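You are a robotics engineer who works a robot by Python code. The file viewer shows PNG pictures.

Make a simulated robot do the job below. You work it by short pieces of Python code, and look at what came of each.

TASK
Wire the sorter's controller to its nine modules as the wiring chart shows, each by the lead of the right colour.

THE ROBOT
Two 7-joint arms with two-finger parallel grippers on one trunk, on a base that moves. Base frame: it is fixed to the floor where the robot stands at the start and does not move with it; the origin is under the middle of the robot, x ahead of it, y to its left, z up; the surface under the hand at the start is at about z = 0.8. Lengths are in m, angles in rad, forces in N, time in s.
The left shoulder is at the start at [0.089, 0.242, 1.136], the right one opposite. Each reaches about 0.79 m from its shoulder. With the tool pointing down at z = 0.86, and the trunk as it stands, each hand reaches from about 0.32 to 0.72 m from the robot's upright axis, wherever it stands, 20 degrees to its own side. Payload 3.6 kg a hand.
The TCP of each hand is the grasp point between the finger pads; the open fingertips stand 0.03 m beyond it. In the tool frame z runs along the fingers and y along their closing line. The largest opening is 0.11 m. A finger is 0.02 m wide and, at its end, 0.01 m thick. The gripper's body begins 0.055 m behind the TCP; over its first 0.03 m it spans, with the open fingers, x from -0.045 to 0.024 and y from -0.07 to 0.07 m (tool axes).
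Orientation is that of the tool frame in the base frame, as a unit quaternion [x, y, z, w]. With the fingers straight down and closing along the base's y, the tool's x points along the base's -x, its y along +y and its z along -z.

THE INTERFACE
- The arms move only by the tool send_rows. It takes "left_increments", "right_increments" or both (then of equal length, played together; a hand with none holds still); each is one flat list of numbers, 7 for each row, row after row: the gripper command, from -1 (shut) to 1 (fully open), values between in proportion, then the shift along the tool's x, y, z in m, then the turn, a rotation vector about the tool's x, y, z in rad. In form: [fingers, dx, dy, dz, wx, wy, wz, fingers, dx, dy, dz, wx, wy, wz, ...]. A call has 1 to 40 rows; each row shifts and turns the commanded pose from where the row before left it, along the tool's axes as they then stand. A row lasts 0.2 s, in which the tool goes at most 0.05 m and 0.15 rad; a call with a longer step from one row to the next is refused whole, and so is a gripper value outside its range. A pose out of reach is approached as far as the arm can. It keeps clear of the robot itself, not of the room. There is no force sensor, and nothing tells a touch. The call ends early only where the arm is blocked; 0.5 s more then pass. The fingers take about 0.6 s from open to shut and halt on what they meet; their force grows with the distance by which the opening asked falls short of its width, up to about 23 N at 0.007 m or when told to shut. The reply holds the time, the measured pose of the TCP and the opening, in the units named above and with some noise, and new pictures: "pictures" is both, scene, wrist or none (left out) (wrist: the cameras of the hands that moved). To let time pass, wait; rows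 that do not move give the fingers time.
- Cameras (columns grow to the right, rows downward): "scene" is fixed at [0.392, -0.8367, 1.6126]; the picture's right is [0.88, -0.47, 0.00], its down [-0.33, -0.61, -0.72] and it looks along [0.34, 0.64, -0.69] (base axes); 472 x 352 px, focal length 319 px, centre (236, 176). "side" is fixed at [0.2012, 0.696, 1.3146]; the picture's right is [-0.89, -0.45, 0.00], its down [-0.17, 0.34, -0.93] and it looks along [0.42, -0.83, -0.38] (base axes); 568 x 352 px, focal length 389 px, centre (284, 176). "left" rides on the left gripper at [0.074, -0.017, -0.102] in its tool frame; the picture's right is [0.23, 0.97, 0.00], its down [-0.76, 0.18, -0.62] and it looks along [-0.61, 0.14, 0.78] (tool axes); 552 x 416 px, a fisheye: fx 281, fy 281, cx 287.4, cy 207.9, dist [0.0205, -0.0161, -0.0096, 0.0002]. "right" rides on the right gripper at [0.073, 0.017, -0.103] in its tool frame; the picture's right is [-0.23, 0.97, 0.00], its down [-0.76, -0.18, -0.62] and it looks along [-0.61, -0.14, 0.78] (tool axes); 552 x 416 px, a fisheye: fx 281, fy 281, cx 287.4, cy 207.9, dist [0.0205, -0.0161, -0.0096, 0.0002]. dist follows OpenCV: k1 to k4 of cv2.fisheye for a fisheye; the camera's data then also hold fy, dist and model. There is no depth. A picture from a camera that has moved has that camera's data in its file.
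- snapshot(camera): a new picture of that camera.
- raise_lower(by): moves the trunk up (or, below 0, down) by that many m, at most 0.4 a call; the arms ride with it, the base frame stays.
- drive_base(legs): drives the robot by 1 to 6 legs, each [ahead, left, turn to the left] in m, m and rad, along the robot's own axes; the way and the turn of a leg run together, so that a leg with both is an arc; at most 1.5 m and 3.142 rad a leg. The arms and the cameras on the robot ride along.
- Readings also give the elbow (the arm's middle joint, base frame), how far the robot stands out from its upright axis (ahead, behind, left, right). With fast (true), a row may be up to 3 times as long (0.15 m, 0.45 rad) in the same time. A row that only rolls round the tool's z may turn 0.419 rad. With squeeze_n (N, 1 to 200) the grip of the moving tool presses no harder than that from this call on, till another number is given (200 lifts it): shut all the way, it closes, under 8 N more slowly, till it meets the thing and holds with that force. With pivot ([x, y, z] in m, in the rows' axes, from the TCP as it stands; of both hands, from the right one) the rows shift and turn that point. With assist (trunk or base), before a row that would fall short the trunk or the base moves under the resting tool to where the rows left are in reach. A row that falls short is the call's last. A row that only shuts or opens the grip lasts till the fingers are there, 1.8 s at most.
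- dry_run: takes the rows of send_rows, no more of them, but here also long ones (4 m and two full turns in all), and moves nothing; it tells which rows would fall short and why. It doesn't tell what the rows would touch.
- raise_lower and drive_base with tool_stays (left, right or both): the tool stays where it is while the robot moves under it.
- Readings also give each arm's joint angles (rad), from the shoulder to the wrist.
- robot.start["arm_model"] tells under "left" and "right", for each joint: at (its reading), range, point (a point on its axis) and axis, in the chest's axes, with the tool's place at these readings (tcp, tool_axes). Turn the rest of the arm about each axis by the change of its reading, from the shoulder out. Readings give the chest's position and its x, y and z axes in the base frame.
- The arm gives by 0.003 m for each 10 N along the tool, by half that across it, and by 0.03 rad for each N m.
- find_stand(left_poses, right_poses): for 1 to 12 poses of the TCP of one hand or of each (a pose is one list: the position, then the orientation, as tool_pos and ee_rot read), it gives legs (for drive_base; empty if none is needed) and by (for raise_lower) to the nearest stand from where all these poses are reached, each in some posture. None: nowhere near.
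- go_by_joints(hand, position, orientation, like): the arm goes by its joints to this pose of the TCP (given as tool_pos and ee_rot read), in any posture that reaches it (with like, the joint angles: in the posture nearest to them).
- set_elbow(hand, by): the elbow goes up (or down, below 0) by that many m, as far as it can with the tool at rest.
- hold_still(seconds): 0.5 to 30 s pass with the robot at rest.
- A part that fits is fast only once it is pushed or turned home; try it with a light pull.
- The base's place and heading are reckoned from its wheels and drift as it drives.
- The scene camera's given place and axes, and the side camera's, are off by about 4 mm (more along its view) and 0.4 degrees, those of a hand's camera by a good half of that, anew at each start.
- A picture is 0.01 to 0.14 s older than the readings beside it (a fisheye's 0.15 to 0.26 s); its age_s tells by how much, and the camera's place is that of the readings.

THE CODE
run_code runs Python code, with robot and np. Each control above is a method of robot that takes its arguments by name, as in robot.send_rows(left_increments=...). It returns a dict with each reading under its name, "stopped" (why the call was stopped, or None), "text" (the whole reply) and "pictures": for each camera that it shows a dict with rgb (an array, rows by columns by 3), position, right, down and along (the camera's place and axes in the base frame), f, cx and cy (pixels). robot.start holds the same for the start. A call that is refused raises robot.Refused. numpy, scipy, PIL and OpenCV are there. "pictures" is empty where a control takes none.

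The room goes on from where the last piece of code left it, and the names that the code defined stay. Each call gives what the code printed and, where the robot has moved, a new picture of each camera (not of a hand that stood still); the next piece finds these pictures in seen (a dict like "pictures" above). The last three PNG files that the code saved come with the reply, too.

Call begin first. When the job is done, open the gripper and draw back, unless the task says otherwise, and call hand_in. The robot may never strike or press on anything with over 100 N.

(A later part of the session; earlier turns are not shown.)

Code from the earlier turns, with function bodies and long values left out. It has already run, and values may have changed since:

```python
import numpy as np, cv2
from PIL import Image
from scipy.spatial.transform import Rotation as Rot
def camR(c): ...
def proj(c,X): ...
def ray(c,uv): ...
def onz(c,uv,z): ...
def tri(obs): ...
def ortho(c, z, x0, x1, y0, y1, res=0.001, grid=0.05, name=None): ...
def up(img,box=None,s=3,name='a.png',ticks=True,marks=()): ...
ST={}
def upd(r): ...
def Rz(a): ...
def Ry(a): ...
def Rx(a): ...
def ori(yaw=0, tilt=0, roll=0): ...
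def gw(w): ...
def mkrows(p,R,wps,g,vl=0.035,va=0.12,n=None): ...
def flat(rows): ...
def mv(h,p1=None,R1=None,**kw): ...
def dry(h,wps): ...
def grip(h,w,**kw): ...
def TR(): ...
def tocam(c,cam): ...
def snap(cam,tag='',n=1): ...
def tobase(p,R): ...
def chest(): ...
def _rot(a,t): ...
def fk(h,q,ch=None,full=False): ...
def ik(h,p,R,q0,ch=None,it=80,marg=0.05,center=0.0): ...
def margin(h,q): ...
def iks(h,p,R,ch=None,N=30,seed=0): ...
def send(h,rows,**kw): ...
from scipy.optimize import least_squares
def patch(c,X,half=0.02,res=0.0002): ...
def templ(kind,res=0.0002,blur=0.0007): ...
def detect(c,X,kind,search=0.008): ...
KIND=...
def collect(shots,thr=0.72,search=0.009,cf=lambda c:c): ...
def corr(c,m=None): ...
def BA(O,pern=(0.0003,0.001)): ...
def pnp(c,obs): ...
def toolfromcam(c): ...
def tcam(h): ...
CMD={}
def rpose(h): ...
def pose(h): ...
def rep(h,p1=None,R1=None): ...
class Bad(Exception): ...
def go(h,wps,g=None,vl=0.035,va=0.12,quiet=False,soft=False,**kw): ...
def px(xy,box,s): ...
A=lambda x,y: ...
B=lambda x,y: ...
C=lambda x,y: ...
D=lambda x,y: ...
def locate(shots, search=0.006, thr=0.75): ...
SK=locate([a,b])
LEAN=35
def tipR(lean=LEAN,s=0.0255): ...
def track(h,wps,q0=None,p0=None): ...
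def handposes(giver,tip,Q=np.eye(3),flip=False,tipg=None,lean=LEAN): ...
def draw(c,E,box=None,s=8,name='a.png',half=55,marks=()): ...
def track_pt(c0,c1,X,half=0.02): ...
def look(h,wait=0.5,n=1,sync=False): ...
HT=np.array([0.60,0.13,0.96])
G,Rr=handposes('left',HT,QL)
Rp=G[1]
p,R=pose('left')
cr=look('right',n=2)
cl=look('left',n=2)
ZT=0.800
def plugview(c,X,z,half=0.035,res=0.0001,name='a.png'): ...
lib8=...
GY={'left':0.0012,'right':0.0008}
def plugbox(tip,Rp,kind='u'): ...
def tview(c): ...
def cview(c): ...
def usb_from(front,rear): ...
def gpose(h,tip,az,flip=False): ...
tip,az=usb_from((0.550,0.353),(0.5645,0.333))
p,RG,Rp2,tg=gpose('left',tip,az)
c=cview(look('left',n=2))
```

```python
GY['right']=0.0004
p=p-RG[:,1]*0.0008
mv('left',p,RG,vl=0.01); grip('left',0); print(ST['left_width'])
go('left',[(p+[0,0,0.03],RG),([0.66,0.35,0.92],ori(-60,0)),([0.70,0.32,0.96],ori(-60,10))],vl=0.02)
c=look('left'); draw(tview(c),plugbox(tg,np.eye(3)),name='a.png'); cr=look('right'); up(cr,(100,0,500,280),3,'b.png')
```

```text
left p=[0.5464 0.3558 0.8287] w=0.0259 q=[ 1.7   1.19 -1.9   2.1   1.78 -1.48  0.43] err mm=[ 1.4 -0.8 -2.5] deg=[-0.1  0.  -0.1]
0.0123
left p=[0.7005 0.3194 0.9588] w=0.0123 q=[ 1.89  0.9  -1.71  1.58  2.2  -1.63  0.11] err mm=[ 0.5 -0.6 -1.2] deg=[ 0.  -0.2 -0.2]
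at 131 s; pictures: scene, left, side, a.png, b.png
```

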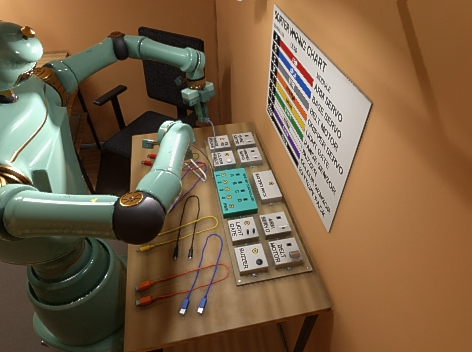

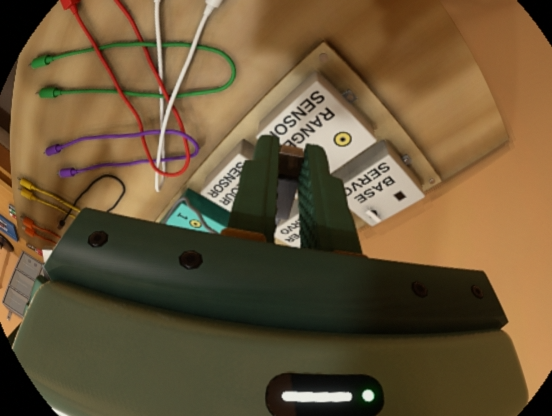

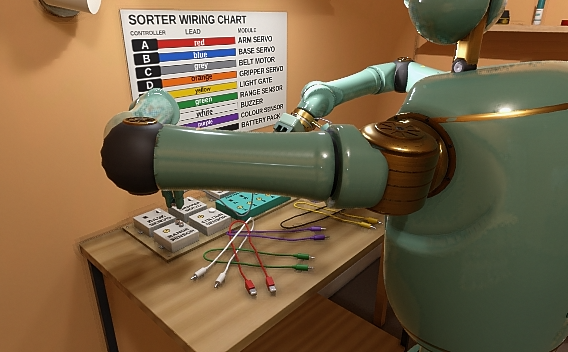

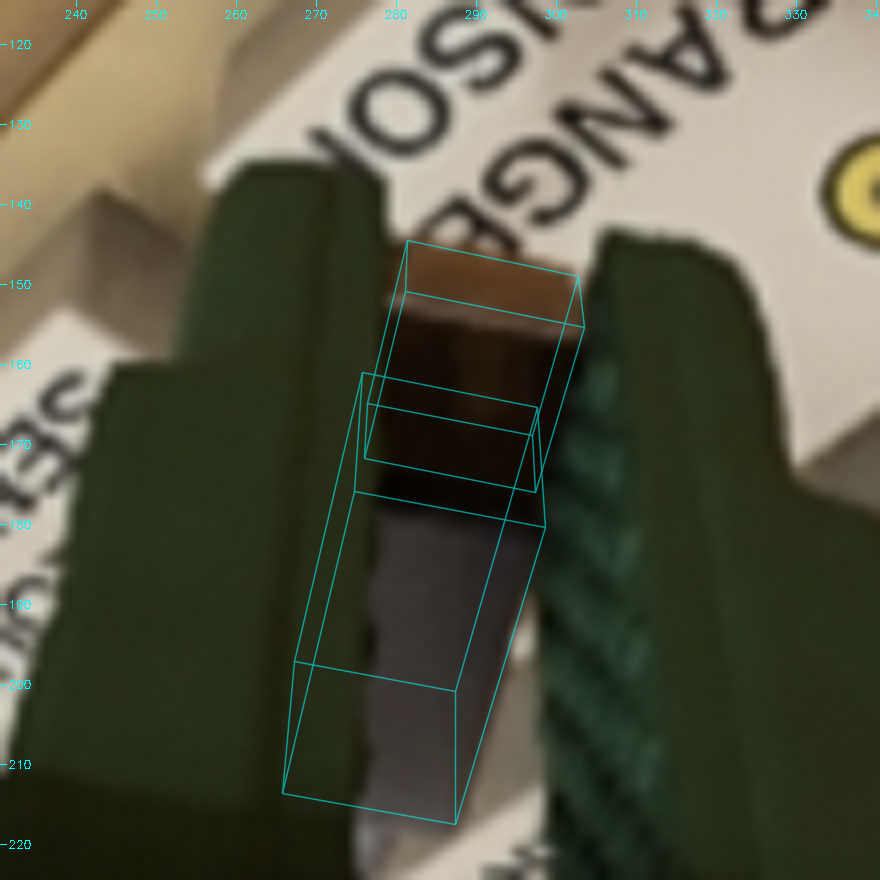

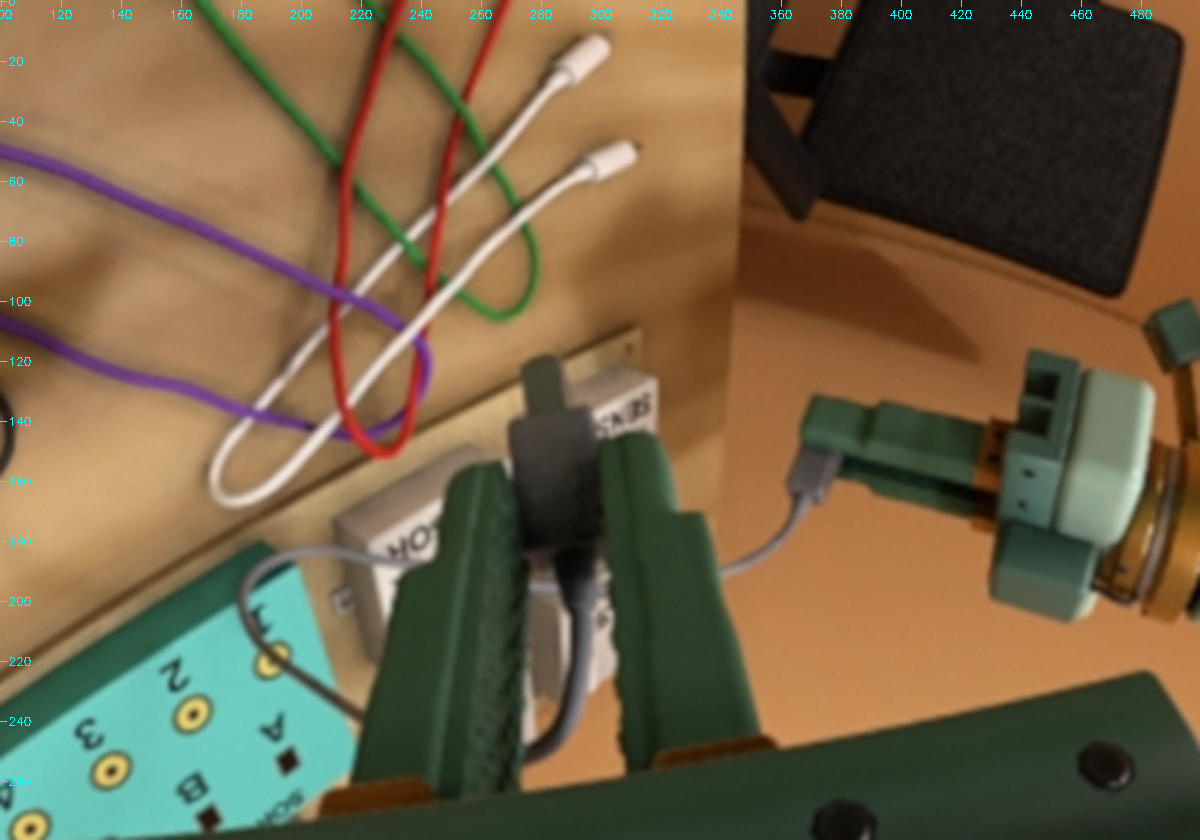

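```python
lib9=r'''
BYAW=-0.5
HELD={}   # hand -> dict(tip=in tool frame, Rp=plug axes in tool frame, kind)
def held_usb(h,lean=LEAN,s=0.025,dy=0):
    l=np.radians(lean); a=np.array([np.sin(l),0,np.cos(l)]); w=np.array([np.cos(l),0,-np.sin(l)])
    HELD[h]=dict(tip=tipR(lean,s)+[0,GY[h]+dy,0],Rp=np.array([a,w,np.cross(a,w)]).T,kind='u',lean=lean)
def jackbox(tip,Rp,kind='j'):
    E=[]; L=JD[kind]
    def cyl(s0,s1,r):
        an=np.arange(12)*np.pi/6
        for s in(s0,s1):
            P_=[tip+Rp@np.array([-s,r*np.cos(t),r*np.sin(t)]) for t in an]; E.extend([(P_[i],P_[(i+1)%12]) for i in range(12)])
    cyl(0,L['pin'],L['rp']); cyl(L['pin'],L['pin']+L['body'],L['rb']); E.append((tip,tip-Rp[:,0]*(L['pin']+L['body'])))
    return E
JD={'j':dict(pin=0.014,rp=0.00175,body=0.024,rb=0.0065),'p':dict(pin=0.011,rp=0.00275,body=0.024,rb=0.0065)}
def model(tip,Rp,kind): return plugbox(tip,Rp) if kind=='u' else jackbox(tip,Rp,kind)
def sockline(key):
    X=SK[key]
    if KIND[key]=='u': P_=[X+Rz(BYAW)@np.array([a*0.006,b*0.004,0]) for a,b in((1,1),(1,-1),(-1,-1),(-1,1))]
    else: P_=[X+0.0078*np.array([np.cos(t),np.sin(t),0]) for t in np.arange(16)*np.pi/8]
    return [(P_[i],P_[(i+1)%len(P_)]) for i in range(len(P_))]
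USED=set()
def fix(c,key=None,thr=0.78,search=0.004,verbose=True):
    # camera pose from the sockets in the picture, the commanded pose as prior
    c0=cview(c); ob=[]
    for k,X in SK.items():
        if k in USED: continue
        if np.linalg.norm(X-c0['position'])>0.33: continue
        uv,s,Xn=detect(c0,X,KIND[k],search)
        if s>thr: ob.append((k,uv,s))
    if not ob:
        print('no sockets seen'); return c0,[]
    X=np.array([SK[k] for k,_,_ in ob]); U=np.array([u for _,u,_ in ob]); c1=dict(c0); c1['corr']=False
    def f(m): return np.r_[(proj(corr(c1,m),X)-U).ravel()/0.2,m[:3]/0.002,m[3:]/0.004]
    s=least_squares(f,np.zeros(6),x_scale=0.001,loss='soft_l1'); c2=corr(c1,s.x)
    r=proj(c2,X)-U
    if verbose: print('  pnp',[k for k,_,_ in ob],'rms %.2f'%np.sqrt((r**2).mean()),'rot mrad',np.round(s.x[3:]*1000,1))
    return c2,ob
def toolof(c2):
    t=tcam(c2['cam']); R=camR(c2).T@camR(t); return c2['position']-R@t['position'],R
def insR(h): return ori(BYAW+HELD[h].get('yaw',0),HELD[h]['lean'])
def hoverpose(h,key,ht,off=(0,0)):
    R=insR(h); return SK[key]+np.array([off[0],off[1],ht])-R@HELD[h]['tip'],R
def vis(h,key,name='a.png',half=45,s=10,sync=False,wait=0.5,verbose=True):
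    c=look(h,wait=wait,n=2); c2,ob=fix(c,key,verbose=verbose); p,R=toolof(c2); H=HELD[h]
    tip=p+R@H['tip']; d=tip-SK[key]; pc,Rc=pose(h)
    print('  tip-socket mm',np.round(d*1000,2),' vs commanded',np.round((pc+Rc@H['tip']-SK[key])*1000,2),' reading',np.round((c['tp']+c['tR']@H['tip']-SK[key])*1000,1),'w',ST[h+'_width'])
    if name:
        m=(proj(c2,SK[key])+proj(c2,tip-0.012*(R@H['Rp'])[:,0]))/2; box=(int(m[0]-half),int(max(0,m[1]-half)),int(m[0]+half),int(m[1]+half))
        im=draw(c2,model(tip,R@H['Rp'],H['kind'])+sockline(key),box,s,None)
        raw=up(c2,box,s,None)
        Image.fromarray(cv2.resize(np.hstack([im,raw]),None,fx=0.8,fy=0.8,interpolation=cv2.INTER_AREA)).save(name)
    if sync and len(ob)>=2: CMD[h]=(p,R)
    return d,c2
'''
open('lib9.py','w').write(lib9); exec(lib9)
held_usb('right')
hp=hoverpose('right','C',0.03); print(hp[0])
go('right',[(hp[0]+[-0.08,0.02,0.06],hp[1])],vl=0.025,va=0.08)
go('left',[([0.69,0.21,0.97],ori(-70,15))],vl=0.02)
go('right',[hp],vl=0.02)
d,c2=vis('right','C',half=60,s=8,sync=True)
```

```text
[0.7683 0.0133 0.9181]
right p=[0.6871 0.0329 0.9789] w=0.0149 q=[ 2.29  0.09 -2.16  1.77 -2.13  1.18 -1.69] err mm=[-1.2 -0.3  0.8] deg=[ 0.2 -0.3  0.1]
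left p=[0.691  0.2101 0.9706] w=0.0123 q=[ 1.89  0.74 -1.68  1.66  2.19 -1.53  0.13] err mm=[1.  0.1 0.6] deg=[-0.1 -0.  -0.4]
right p=[0.7683 0.0123 0.9193] w=0.0149 q=[ 2.09  0.07 -2.23  1.45 -2.13  1.03 -1.84] err mm=[-0.  -1.   1.2] deg=[ 0.1 -0.1  0. ]
  pnp ['4', 'PWR', 'A', 'B', 'C', 'D', 'colour', 'light', 'gripper', 'arm'] rms 0.13 rot mrad [-1.1  2.1  2.6]
  tip-socket mm [ 1.5   0.93 31.03]  vs commanded [ 0.  0. 30.]  reading [ 0.4  1.3 30. ] w 0.0149
at 139 s; pictures: scene, right, left, side, a.png
```

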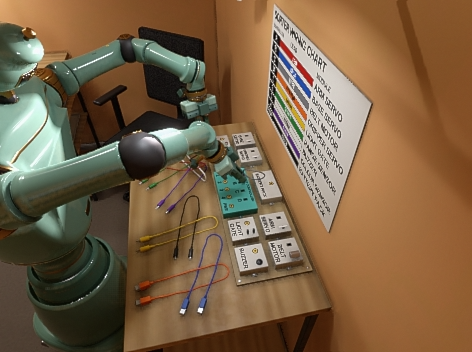

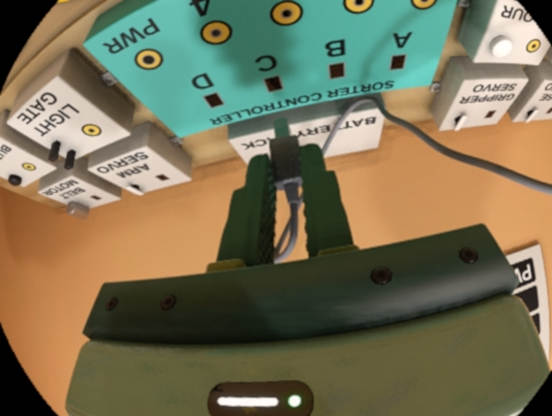

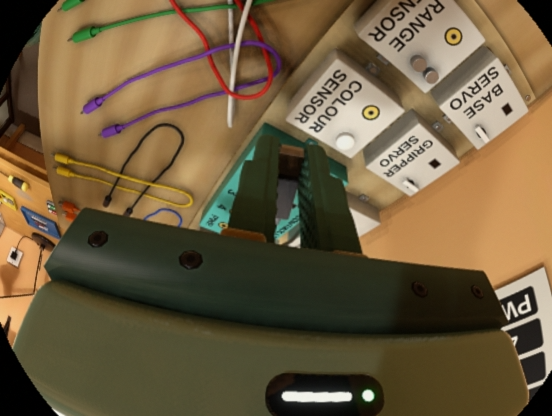

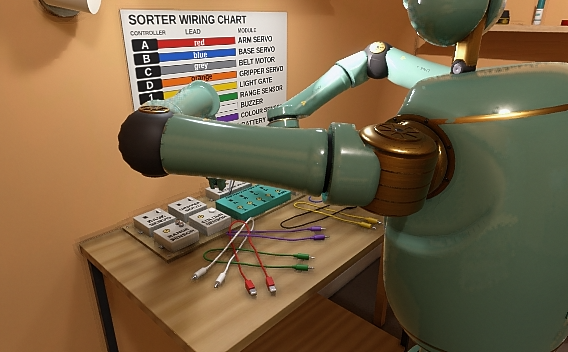

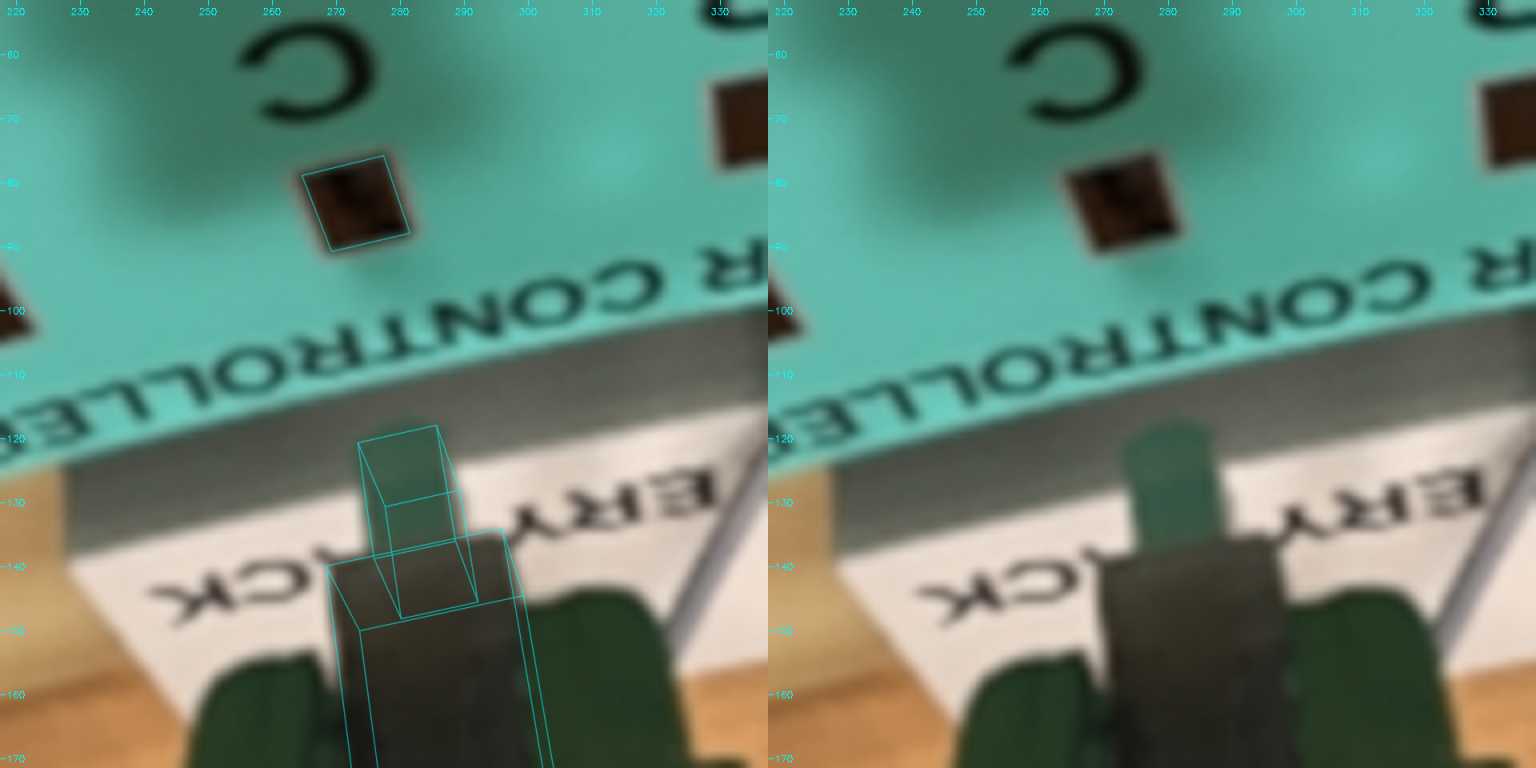

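```python
go('right',[hoverpose('right','C',0.004)],vl=0.01)
d,c2=vis('right','C','a.png',half=30,s=14,sync=True)
go('right',[hoverpose('right','C',0.001)],vl=0.003,quiet=True)
d,c2=vis('right','C',None)
go('right',[hoverpose('right','C',-0.003)],vl=0.001,quiet=True)
d,c2=vis('right','C','b.png',half=30,s=14)
```

```text
right p=[0.7669 0.0132 0.8918] w=0.0149 q=[ 2.03  0.06 -2.25  1.42 -2.17  1.01 -1.8 ] err mm=[-1.4 -0.  -0.3] deg=[-0.4  0.1 -0.1]
  pnp ['1', '2', '3', '4', 'PWR', 'A', 'B', 'C', 'D', 'light', 'gripper', 'arm'] rms 0.19 rot mrad [ 0.2 -2.2 -5.9]
  tip-socket mm [ 0.27 -0.4   3.71]  vs commanded [0. 0. 4.]  reading [-1.2 -0.3  4.2] w 0.0149
  pnp ['1', '2', '3', '4', 'PWR', 'A', 'B', 'C', 'D', 'light', 'gripper', 'arm'] rms 0.18 rot mrad [0.4 0.5 2.4]
  tip-socket mm [-1.1   0.4   0.91]  vs commanded [0. 0. 1.]  reading [-2.3 -0.3  0.5] w 0.0149
  pnp ['1', '2', '3', '4', 'PWR', 'A', 'B', 'D', 'light', 'gripper', 'arm'] rms 0.11 rot mrad [-4.8  0.3  1. ]
  tip-socket mm [-0.48  0.1  -2.15]  vs commanded [ 0.  0. -3.]  reading [-2.2 -0.5 -1.7] w 0.0149
at 143 s; pictures: scene, right, side, a.png, b.png
```

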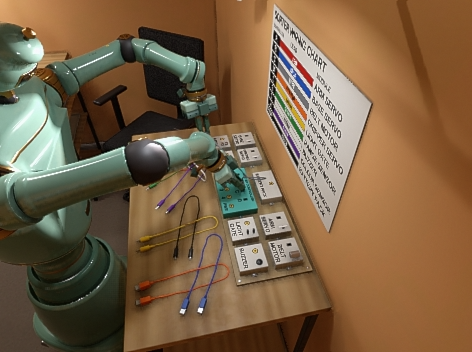

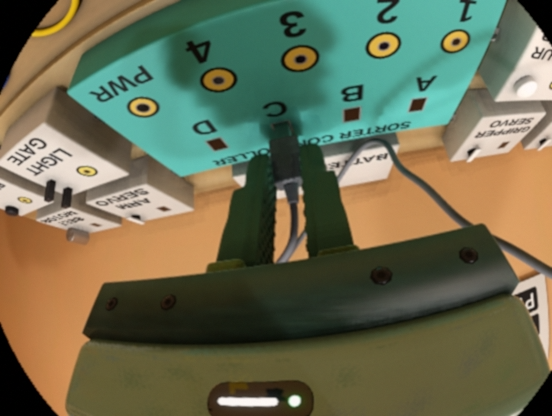

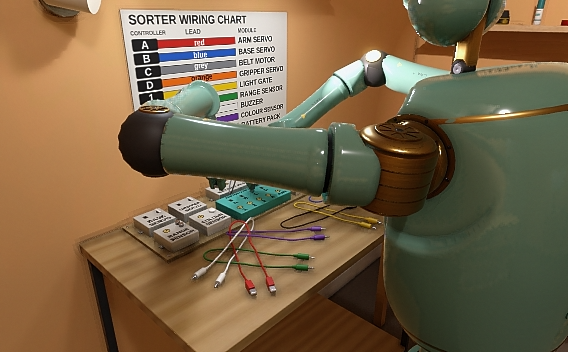

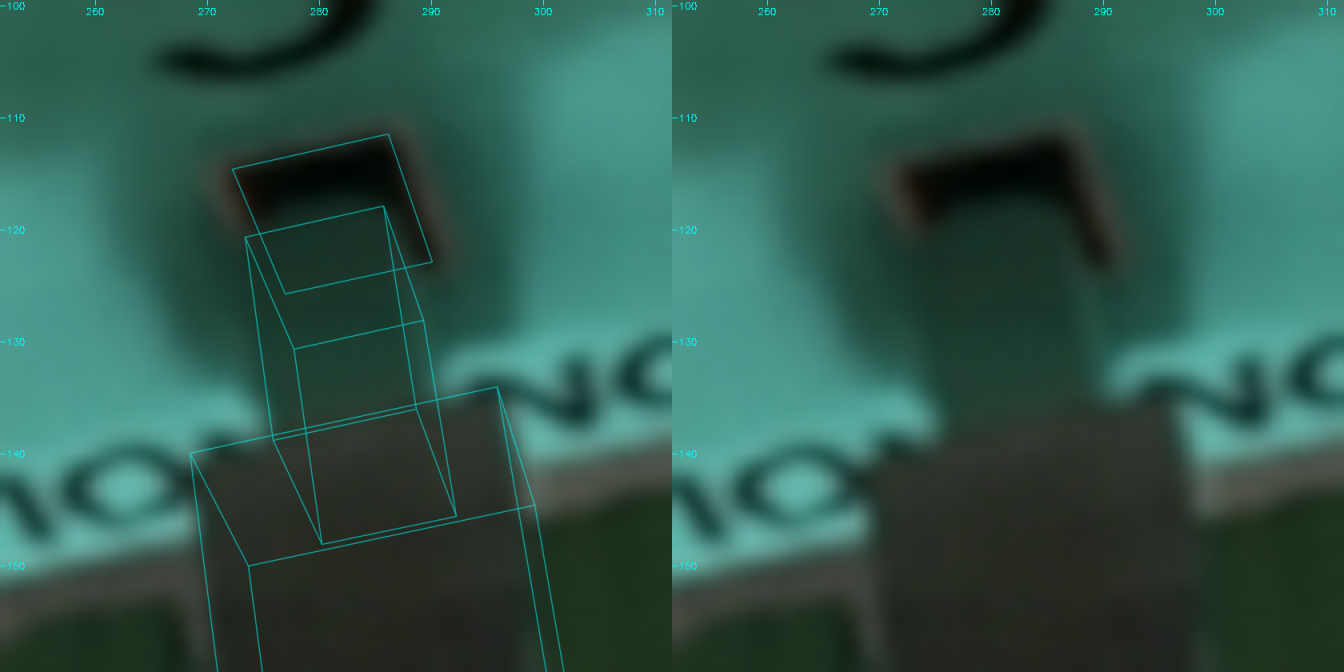

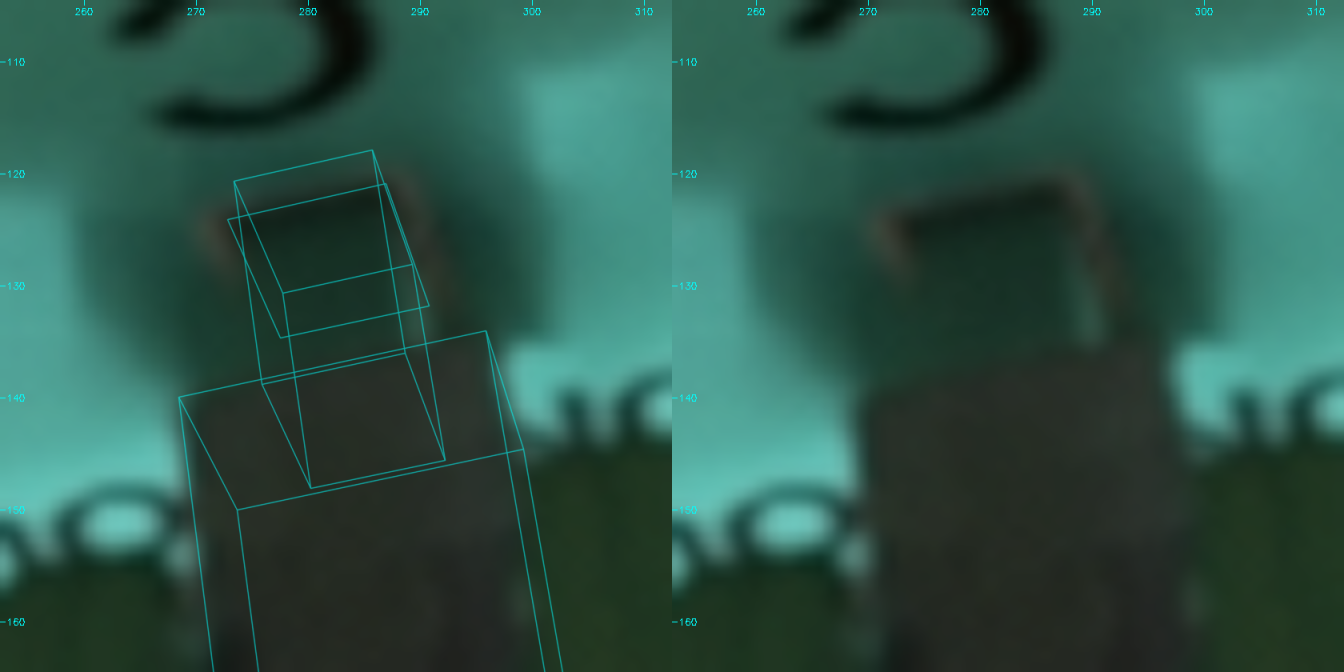

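```python
for z in(-0.007,-0.011,-0.014):
    go('right',[hoverpose('right','C',z)],vl=0.0015,quiet=True)
    d,c2=vis('right','C','a.png',half=40,s=10)
    if d[2]-z>0.005: break
```

```text
pnp ['1', '2', '3', '4', 'PWR', 'A', 'B', 'D', 'light', 'gripper', 'arm'] rms 0.18 rot mrad [-1.9 -0.4  0.1]
  tip-socket mm [-0.58  0.09 -5.05]  vs commanded [ 0.  0. -7.]  reading [-1.3  0.  -4.2] w 0.0149
  pnp ['1', '2', '3', '4', 'PWR', 'A', 'B', 'D'] rms 0.26 rot mrad [2.4 0.9 2.6]
  tip-socket mm [-0.7   0.07 -7.99]  vs commanded [  0.   0. -11.]  reading [-1.8 -0.2 -8.4] w 0.0149
  pnp ['1', '2', '3', '4', 'PWR', 'A', 'B', 'D'] rms 0.38 rot mrad [6.6 1.3 0.3]
  tip-socket mm [ -0.76   0.15 -10.98]  vs commanded [  0.   0. -14.]  reading [ -2.4  -0.4 -10.4] w 0.0149
at 147 s; pictures: scene, right, side, a.png
```

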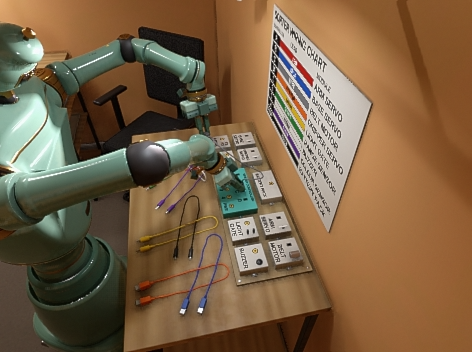

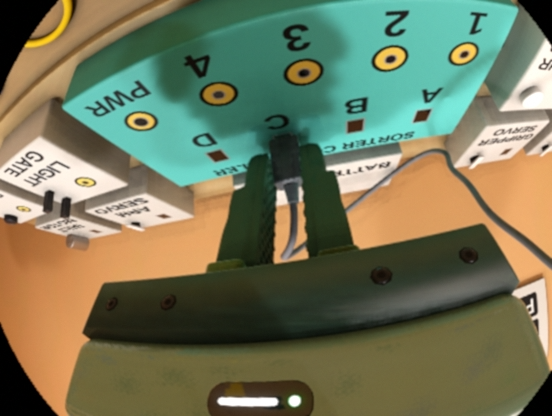

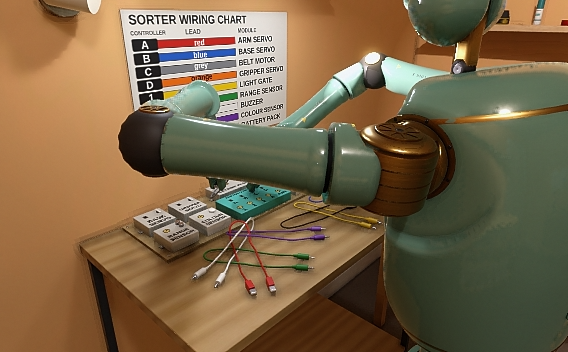

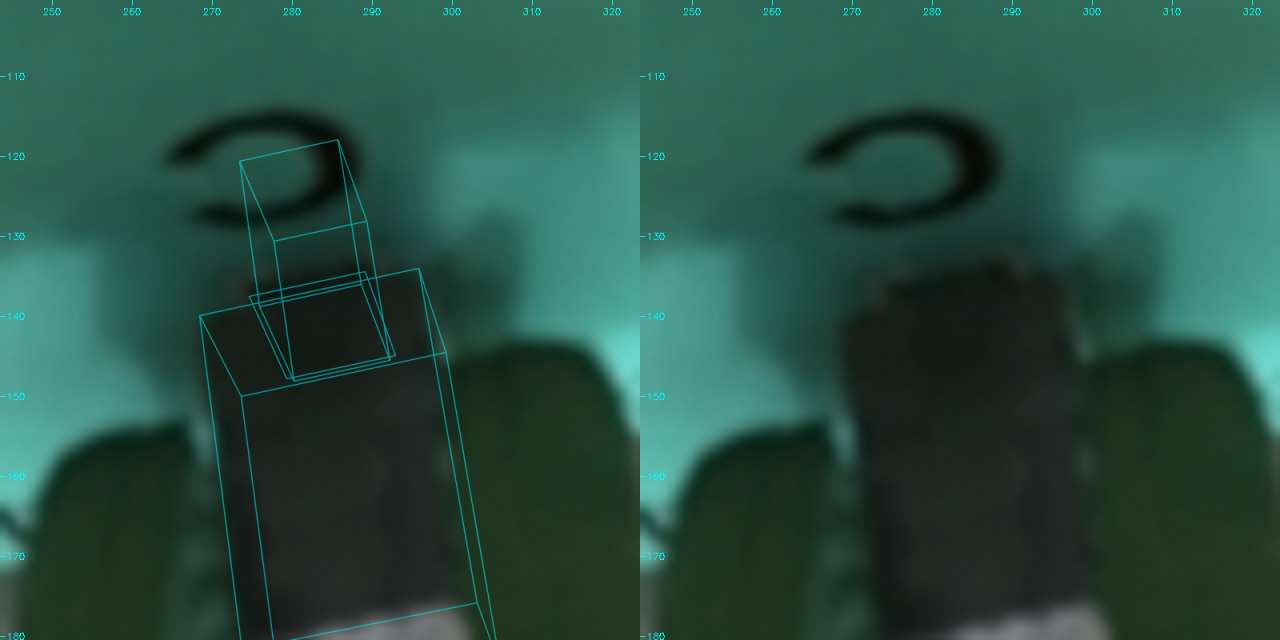

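```python
for z in(-0.016,-0.018):
    go('right',[hoverpose('right','C',z)],vl=0.001,quiet=True)
    d,c2=vis('right','C','a.png',half=40,s=10)
go('right',[hoverpose('right','C',-0.012)],vl=0.002,quiet=True)
d,c2=vis('right','C',None)
go('right',[hoverpose('right','C',-0.0105)],vl=0.002,quiet=True)
d,c2=vis('right','C','b.png',half=40,s=10)
```

```text
pnp ['1', '2', '3', '4', 'PWR'] rms 0.10 rot mrad [-0.4 -0.1  1. ]
  tip-socket mm [ -0.71   0.1  -12.3 ]  vs commanded [  0.   0. -16.]  reading [ -0.9   0.5 -12. ] w 0.0149
no sockets seen
  tip-socket mm [  0.  -0. -18.]  vs commanded [  0.   0. -18.]  reading [ -0.8   1.5 -12.7] w 0.0149
  pnp ['1', '2', '3', '4', 'PWR', 'A', 'B', 'D', 'light', 'gripper', 'arm'] rms 0.11 rot mrad [-2.9 -0.2  0.7]
  tip-socket mm [ -0.51   0.09 -11.75]  vs commanded [  0.   0. -12.]  reading [ -2.5   0.4 -11.3] w 0.0149
  pnp ['1', '2', '3', '4', 'PWR', 'A', 'B', 'D', 'light', 'gripper', 'arm'] rms 0.12 rot mrad [-0.8 -0.4  0.5]
  tip-socket mm [ -0.5    0.11 -11.73]  vs commanded [  0.    0.  -10.5]  reading [ -2.5  -0.1 -12.1] w 0.0149
at 152 s; pictures: scene, side, a.png, b.png
```

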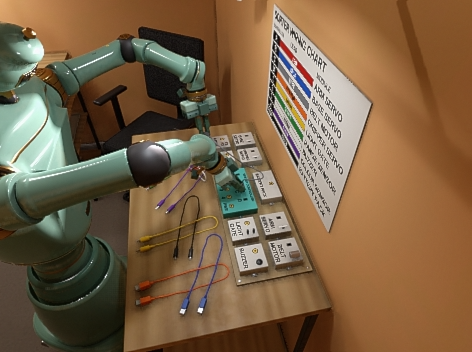

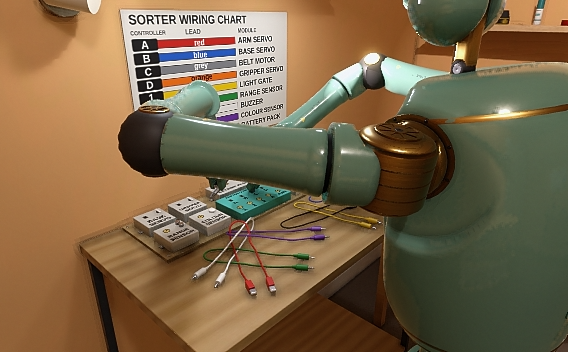

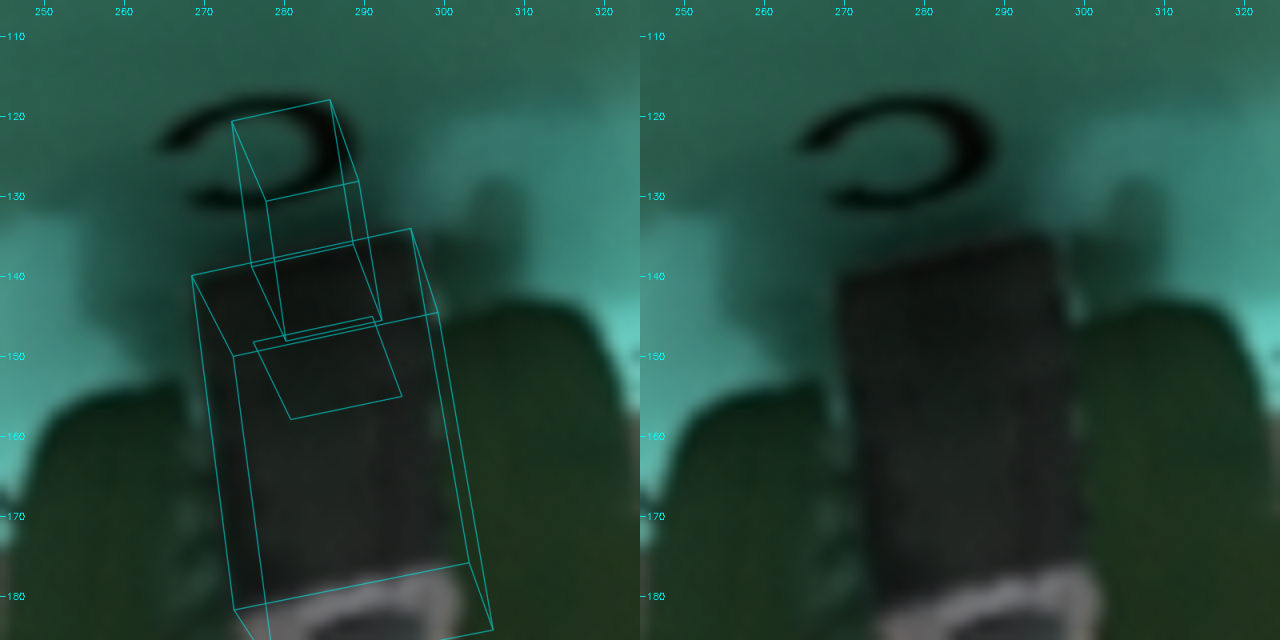

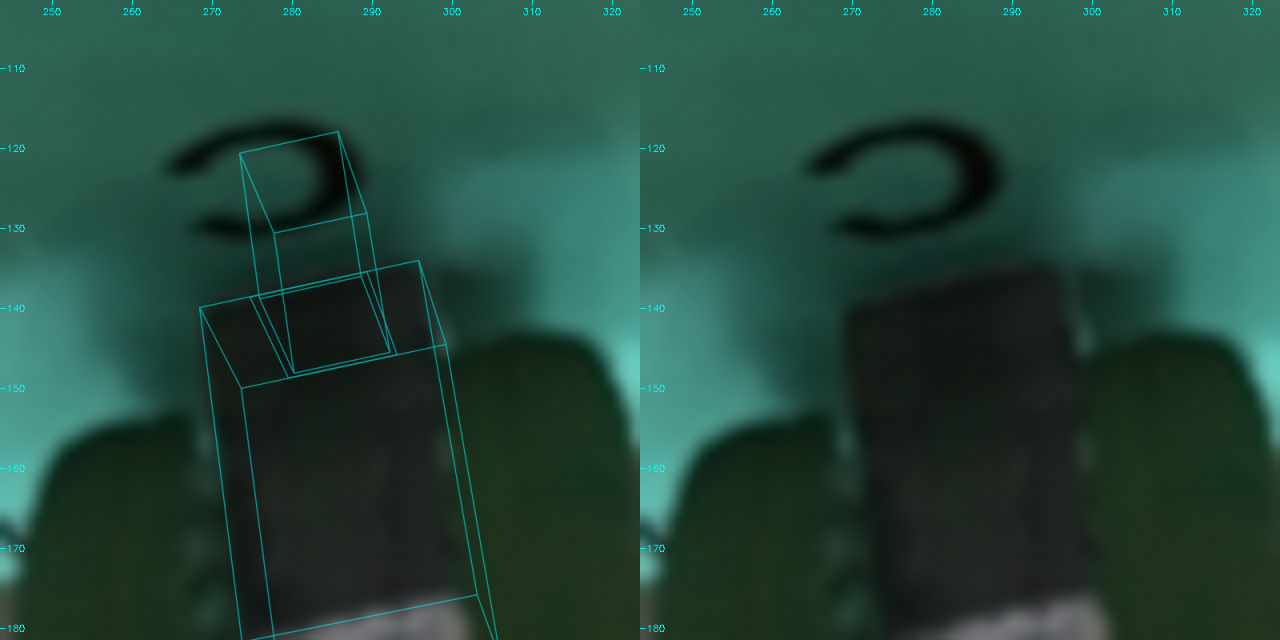

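```python
def release(h,w=0.026,back=0.07):
    grip(h,w); p,R=pose(h); go(h,[(p-R[:,2]*0.02,R),(p-R[:,2]*0.02+Rz(0)@np.array([-back*0.8,0,back*0.6]),R)],vl=0.012,quiet=True)
go('right',[hoverpose('right','C',-0.012)],vl=0.002,quiet=True)
release('right'); USED.add('C')
c=look('right',n=2); up(c,(150,0,450,220),4,'a.png')
HT=np.array([0.61,0.07,0.97])
def hand_poses(giver,HT,tg,lean=LEAN,s=0.0255):
    sg=1 if giver=='left' else -1; rv='right' if giver=='left' else 'left'
    Q=Rz(15*sg)@Rx(45*sg)@Ry(20); Rp=Q@ori(-90*sg,90); RG=Rp@Rz(180) if tg[0]<0 else Rp; RR=Q@ori(0,lean)
    G=(HT-RG@(tg*[1,0,1]),RG); Rr=(HT-RR@tipR(lean,s),RR)
    lat=RR@np.array([np.cos(np.radians(lean)),0,-np.sin(np.radians(lean))])
    return G,Rr,Rp,lat
G,Rr,Rp,lat=hand_poses('left',HT,tg)
pre=(Rr[0]+0.055*lat-0.004*Rp[:,0],Rr[1])
grip('right',0.034)
go('right',[([0.60,-0.04,1.0],ori(10,35)),(pre[0]+[-0.02,-0.03,0],pre[1])])
go('left',[G],vl=0.025,va=0.08)
go('right',[pre])
cr=cview(look('right',n=2)); draw(cr,plugbox(HT,Rp),name='b.png',half=70,s=6)
```

```text
right p=[ 0.5526 -0.0245  1.0224] w=0.0339 q=[ 2.12  0.88 -1.92  2.22 -1.36  0.68 -2.34] err mm=[-3.5 -0.1 -1. ] deg=[ 0.1 -0.2  0.1]
left p=[0.607  0.0818 0.9902] w=0.0123 q=[ 1.75  0.79 -1.58  2.08  1.81 -0.89  0.56] err mm=[-1.7 -1.1 -0.5] deg=[-0.5  0.2 -0.1]
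right p=[0.5732 0.0049 1.0243] w=0.0339 q=[ 2.14  0.76 -1.92  2.13 -1.32  0.65 -2.3 ] err mm=[-2.9 -0.8  0.9] deg=[ 0.1 -0.4  0.1]
at 164 s; pictures: scene, right, left, side, a.png, b.png
```

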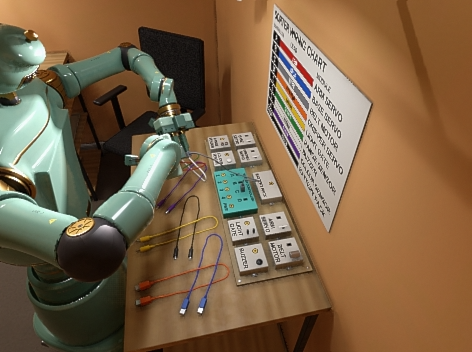

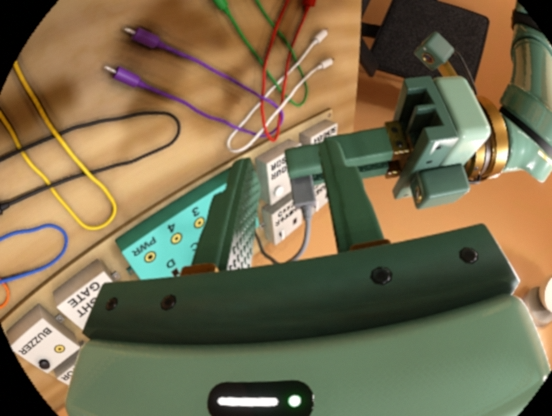

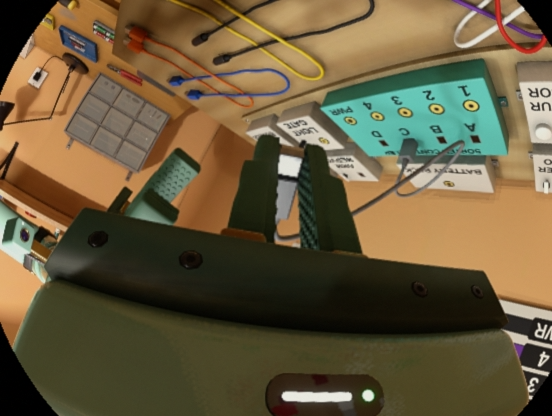

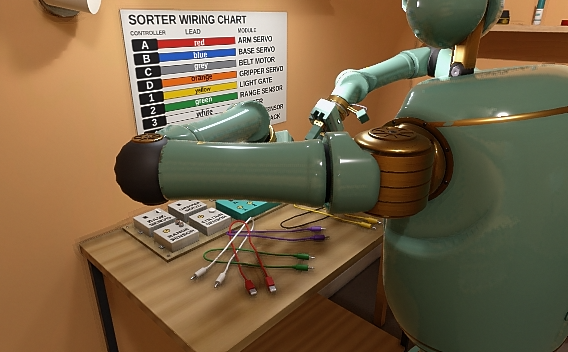

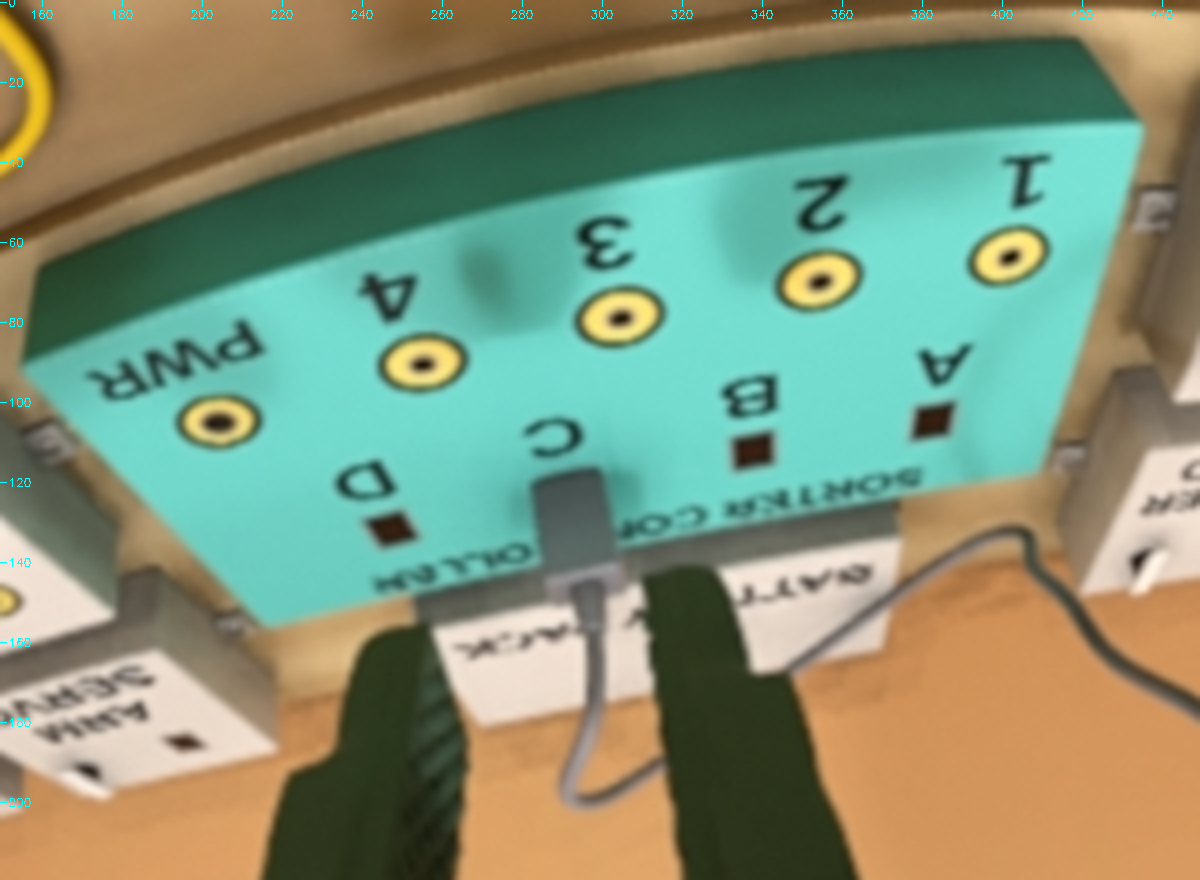

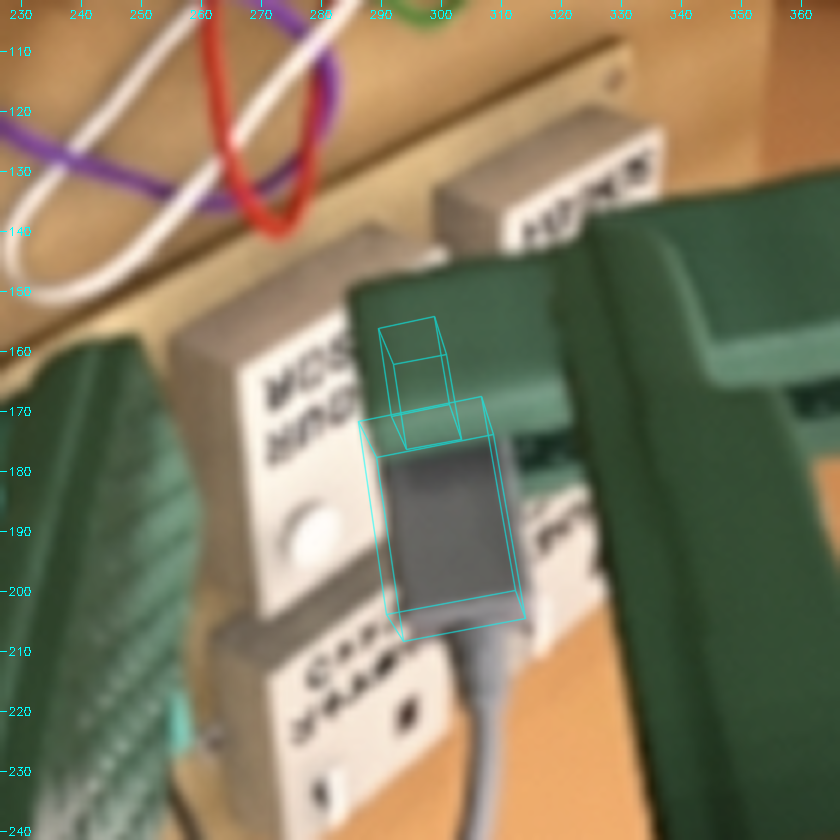

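```python
def blend(h,k=0.5):
    c=look(h); p,R=pose(h); p2=(2*c['tp']+c['rp'])/3; w=Rot.from_matrix(c['tR']@R.T).as_rotvec()
    CMD[h]=(p+k*(p2-p),Rot.from_rotvec(k*w).as_matrix()@R); print('  blend',h,np.round((p2-p)*1000,1),np.round(w*1000,1)); return c
def takeover(giver,Rr,Rp,lat,dy=0,da=0,dl=0):
    rv='right' if giver=='left' else 'left'; a_=Rp[:,0]; p=Rr[0]+Rr[1][:,1]*dy+a_*da+lat*dl
    go(rv,[(p+0.04*lat-0.006*a_,Rr[1]),(p+0.008*lat-0.003*a_,Rr[1]),(p,Rr[1])],vl=0.012,quiet=True)
    c=look(rv); grip(rv,0); w=ST[rv+'_width']; print('receiver width',w)
    if not 0.0135<w<0.0175: raise Bad('width')
    grip(giver,0.03)
    p,R=pose(giver); go(giver,[(p+0.012*a_,R),(p+0.012*a_-0.05*R[:,2],R)],vl=0.015,quiet=True)
    held_usb(rv); cr=look(rv,n=2); cg=cview(look(giver,n=2)); H=HELD[rv]; p,R=pose(rv)
    a=draw(tview(cr),plugbox(H['tip'],H['Rp']),name=None,half=45,s=8); b=draw(cg,plugbox(p+R@H['tip'],R@H['Rp']),name=None,half=45,s=8)
    Image.fromarray(np.hstack([a,b])).save('a.png'); return cr,cg
blend('right'); blend('left'); go('left',[G],quiet=True)
cr,cg=takeover('left',Rr,Rp,lat,dy=0.0005)
```

```text
blend right [-2.6 -0.8 -0.1] [ 1.6 -3.9 -0.4]
  blend left [-1.  -0.7 -1. ] [-6.7  2.4 -2. ]
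receiver width 0.0149
at 172 s; pictures: scene, right, left, side, a.png
```

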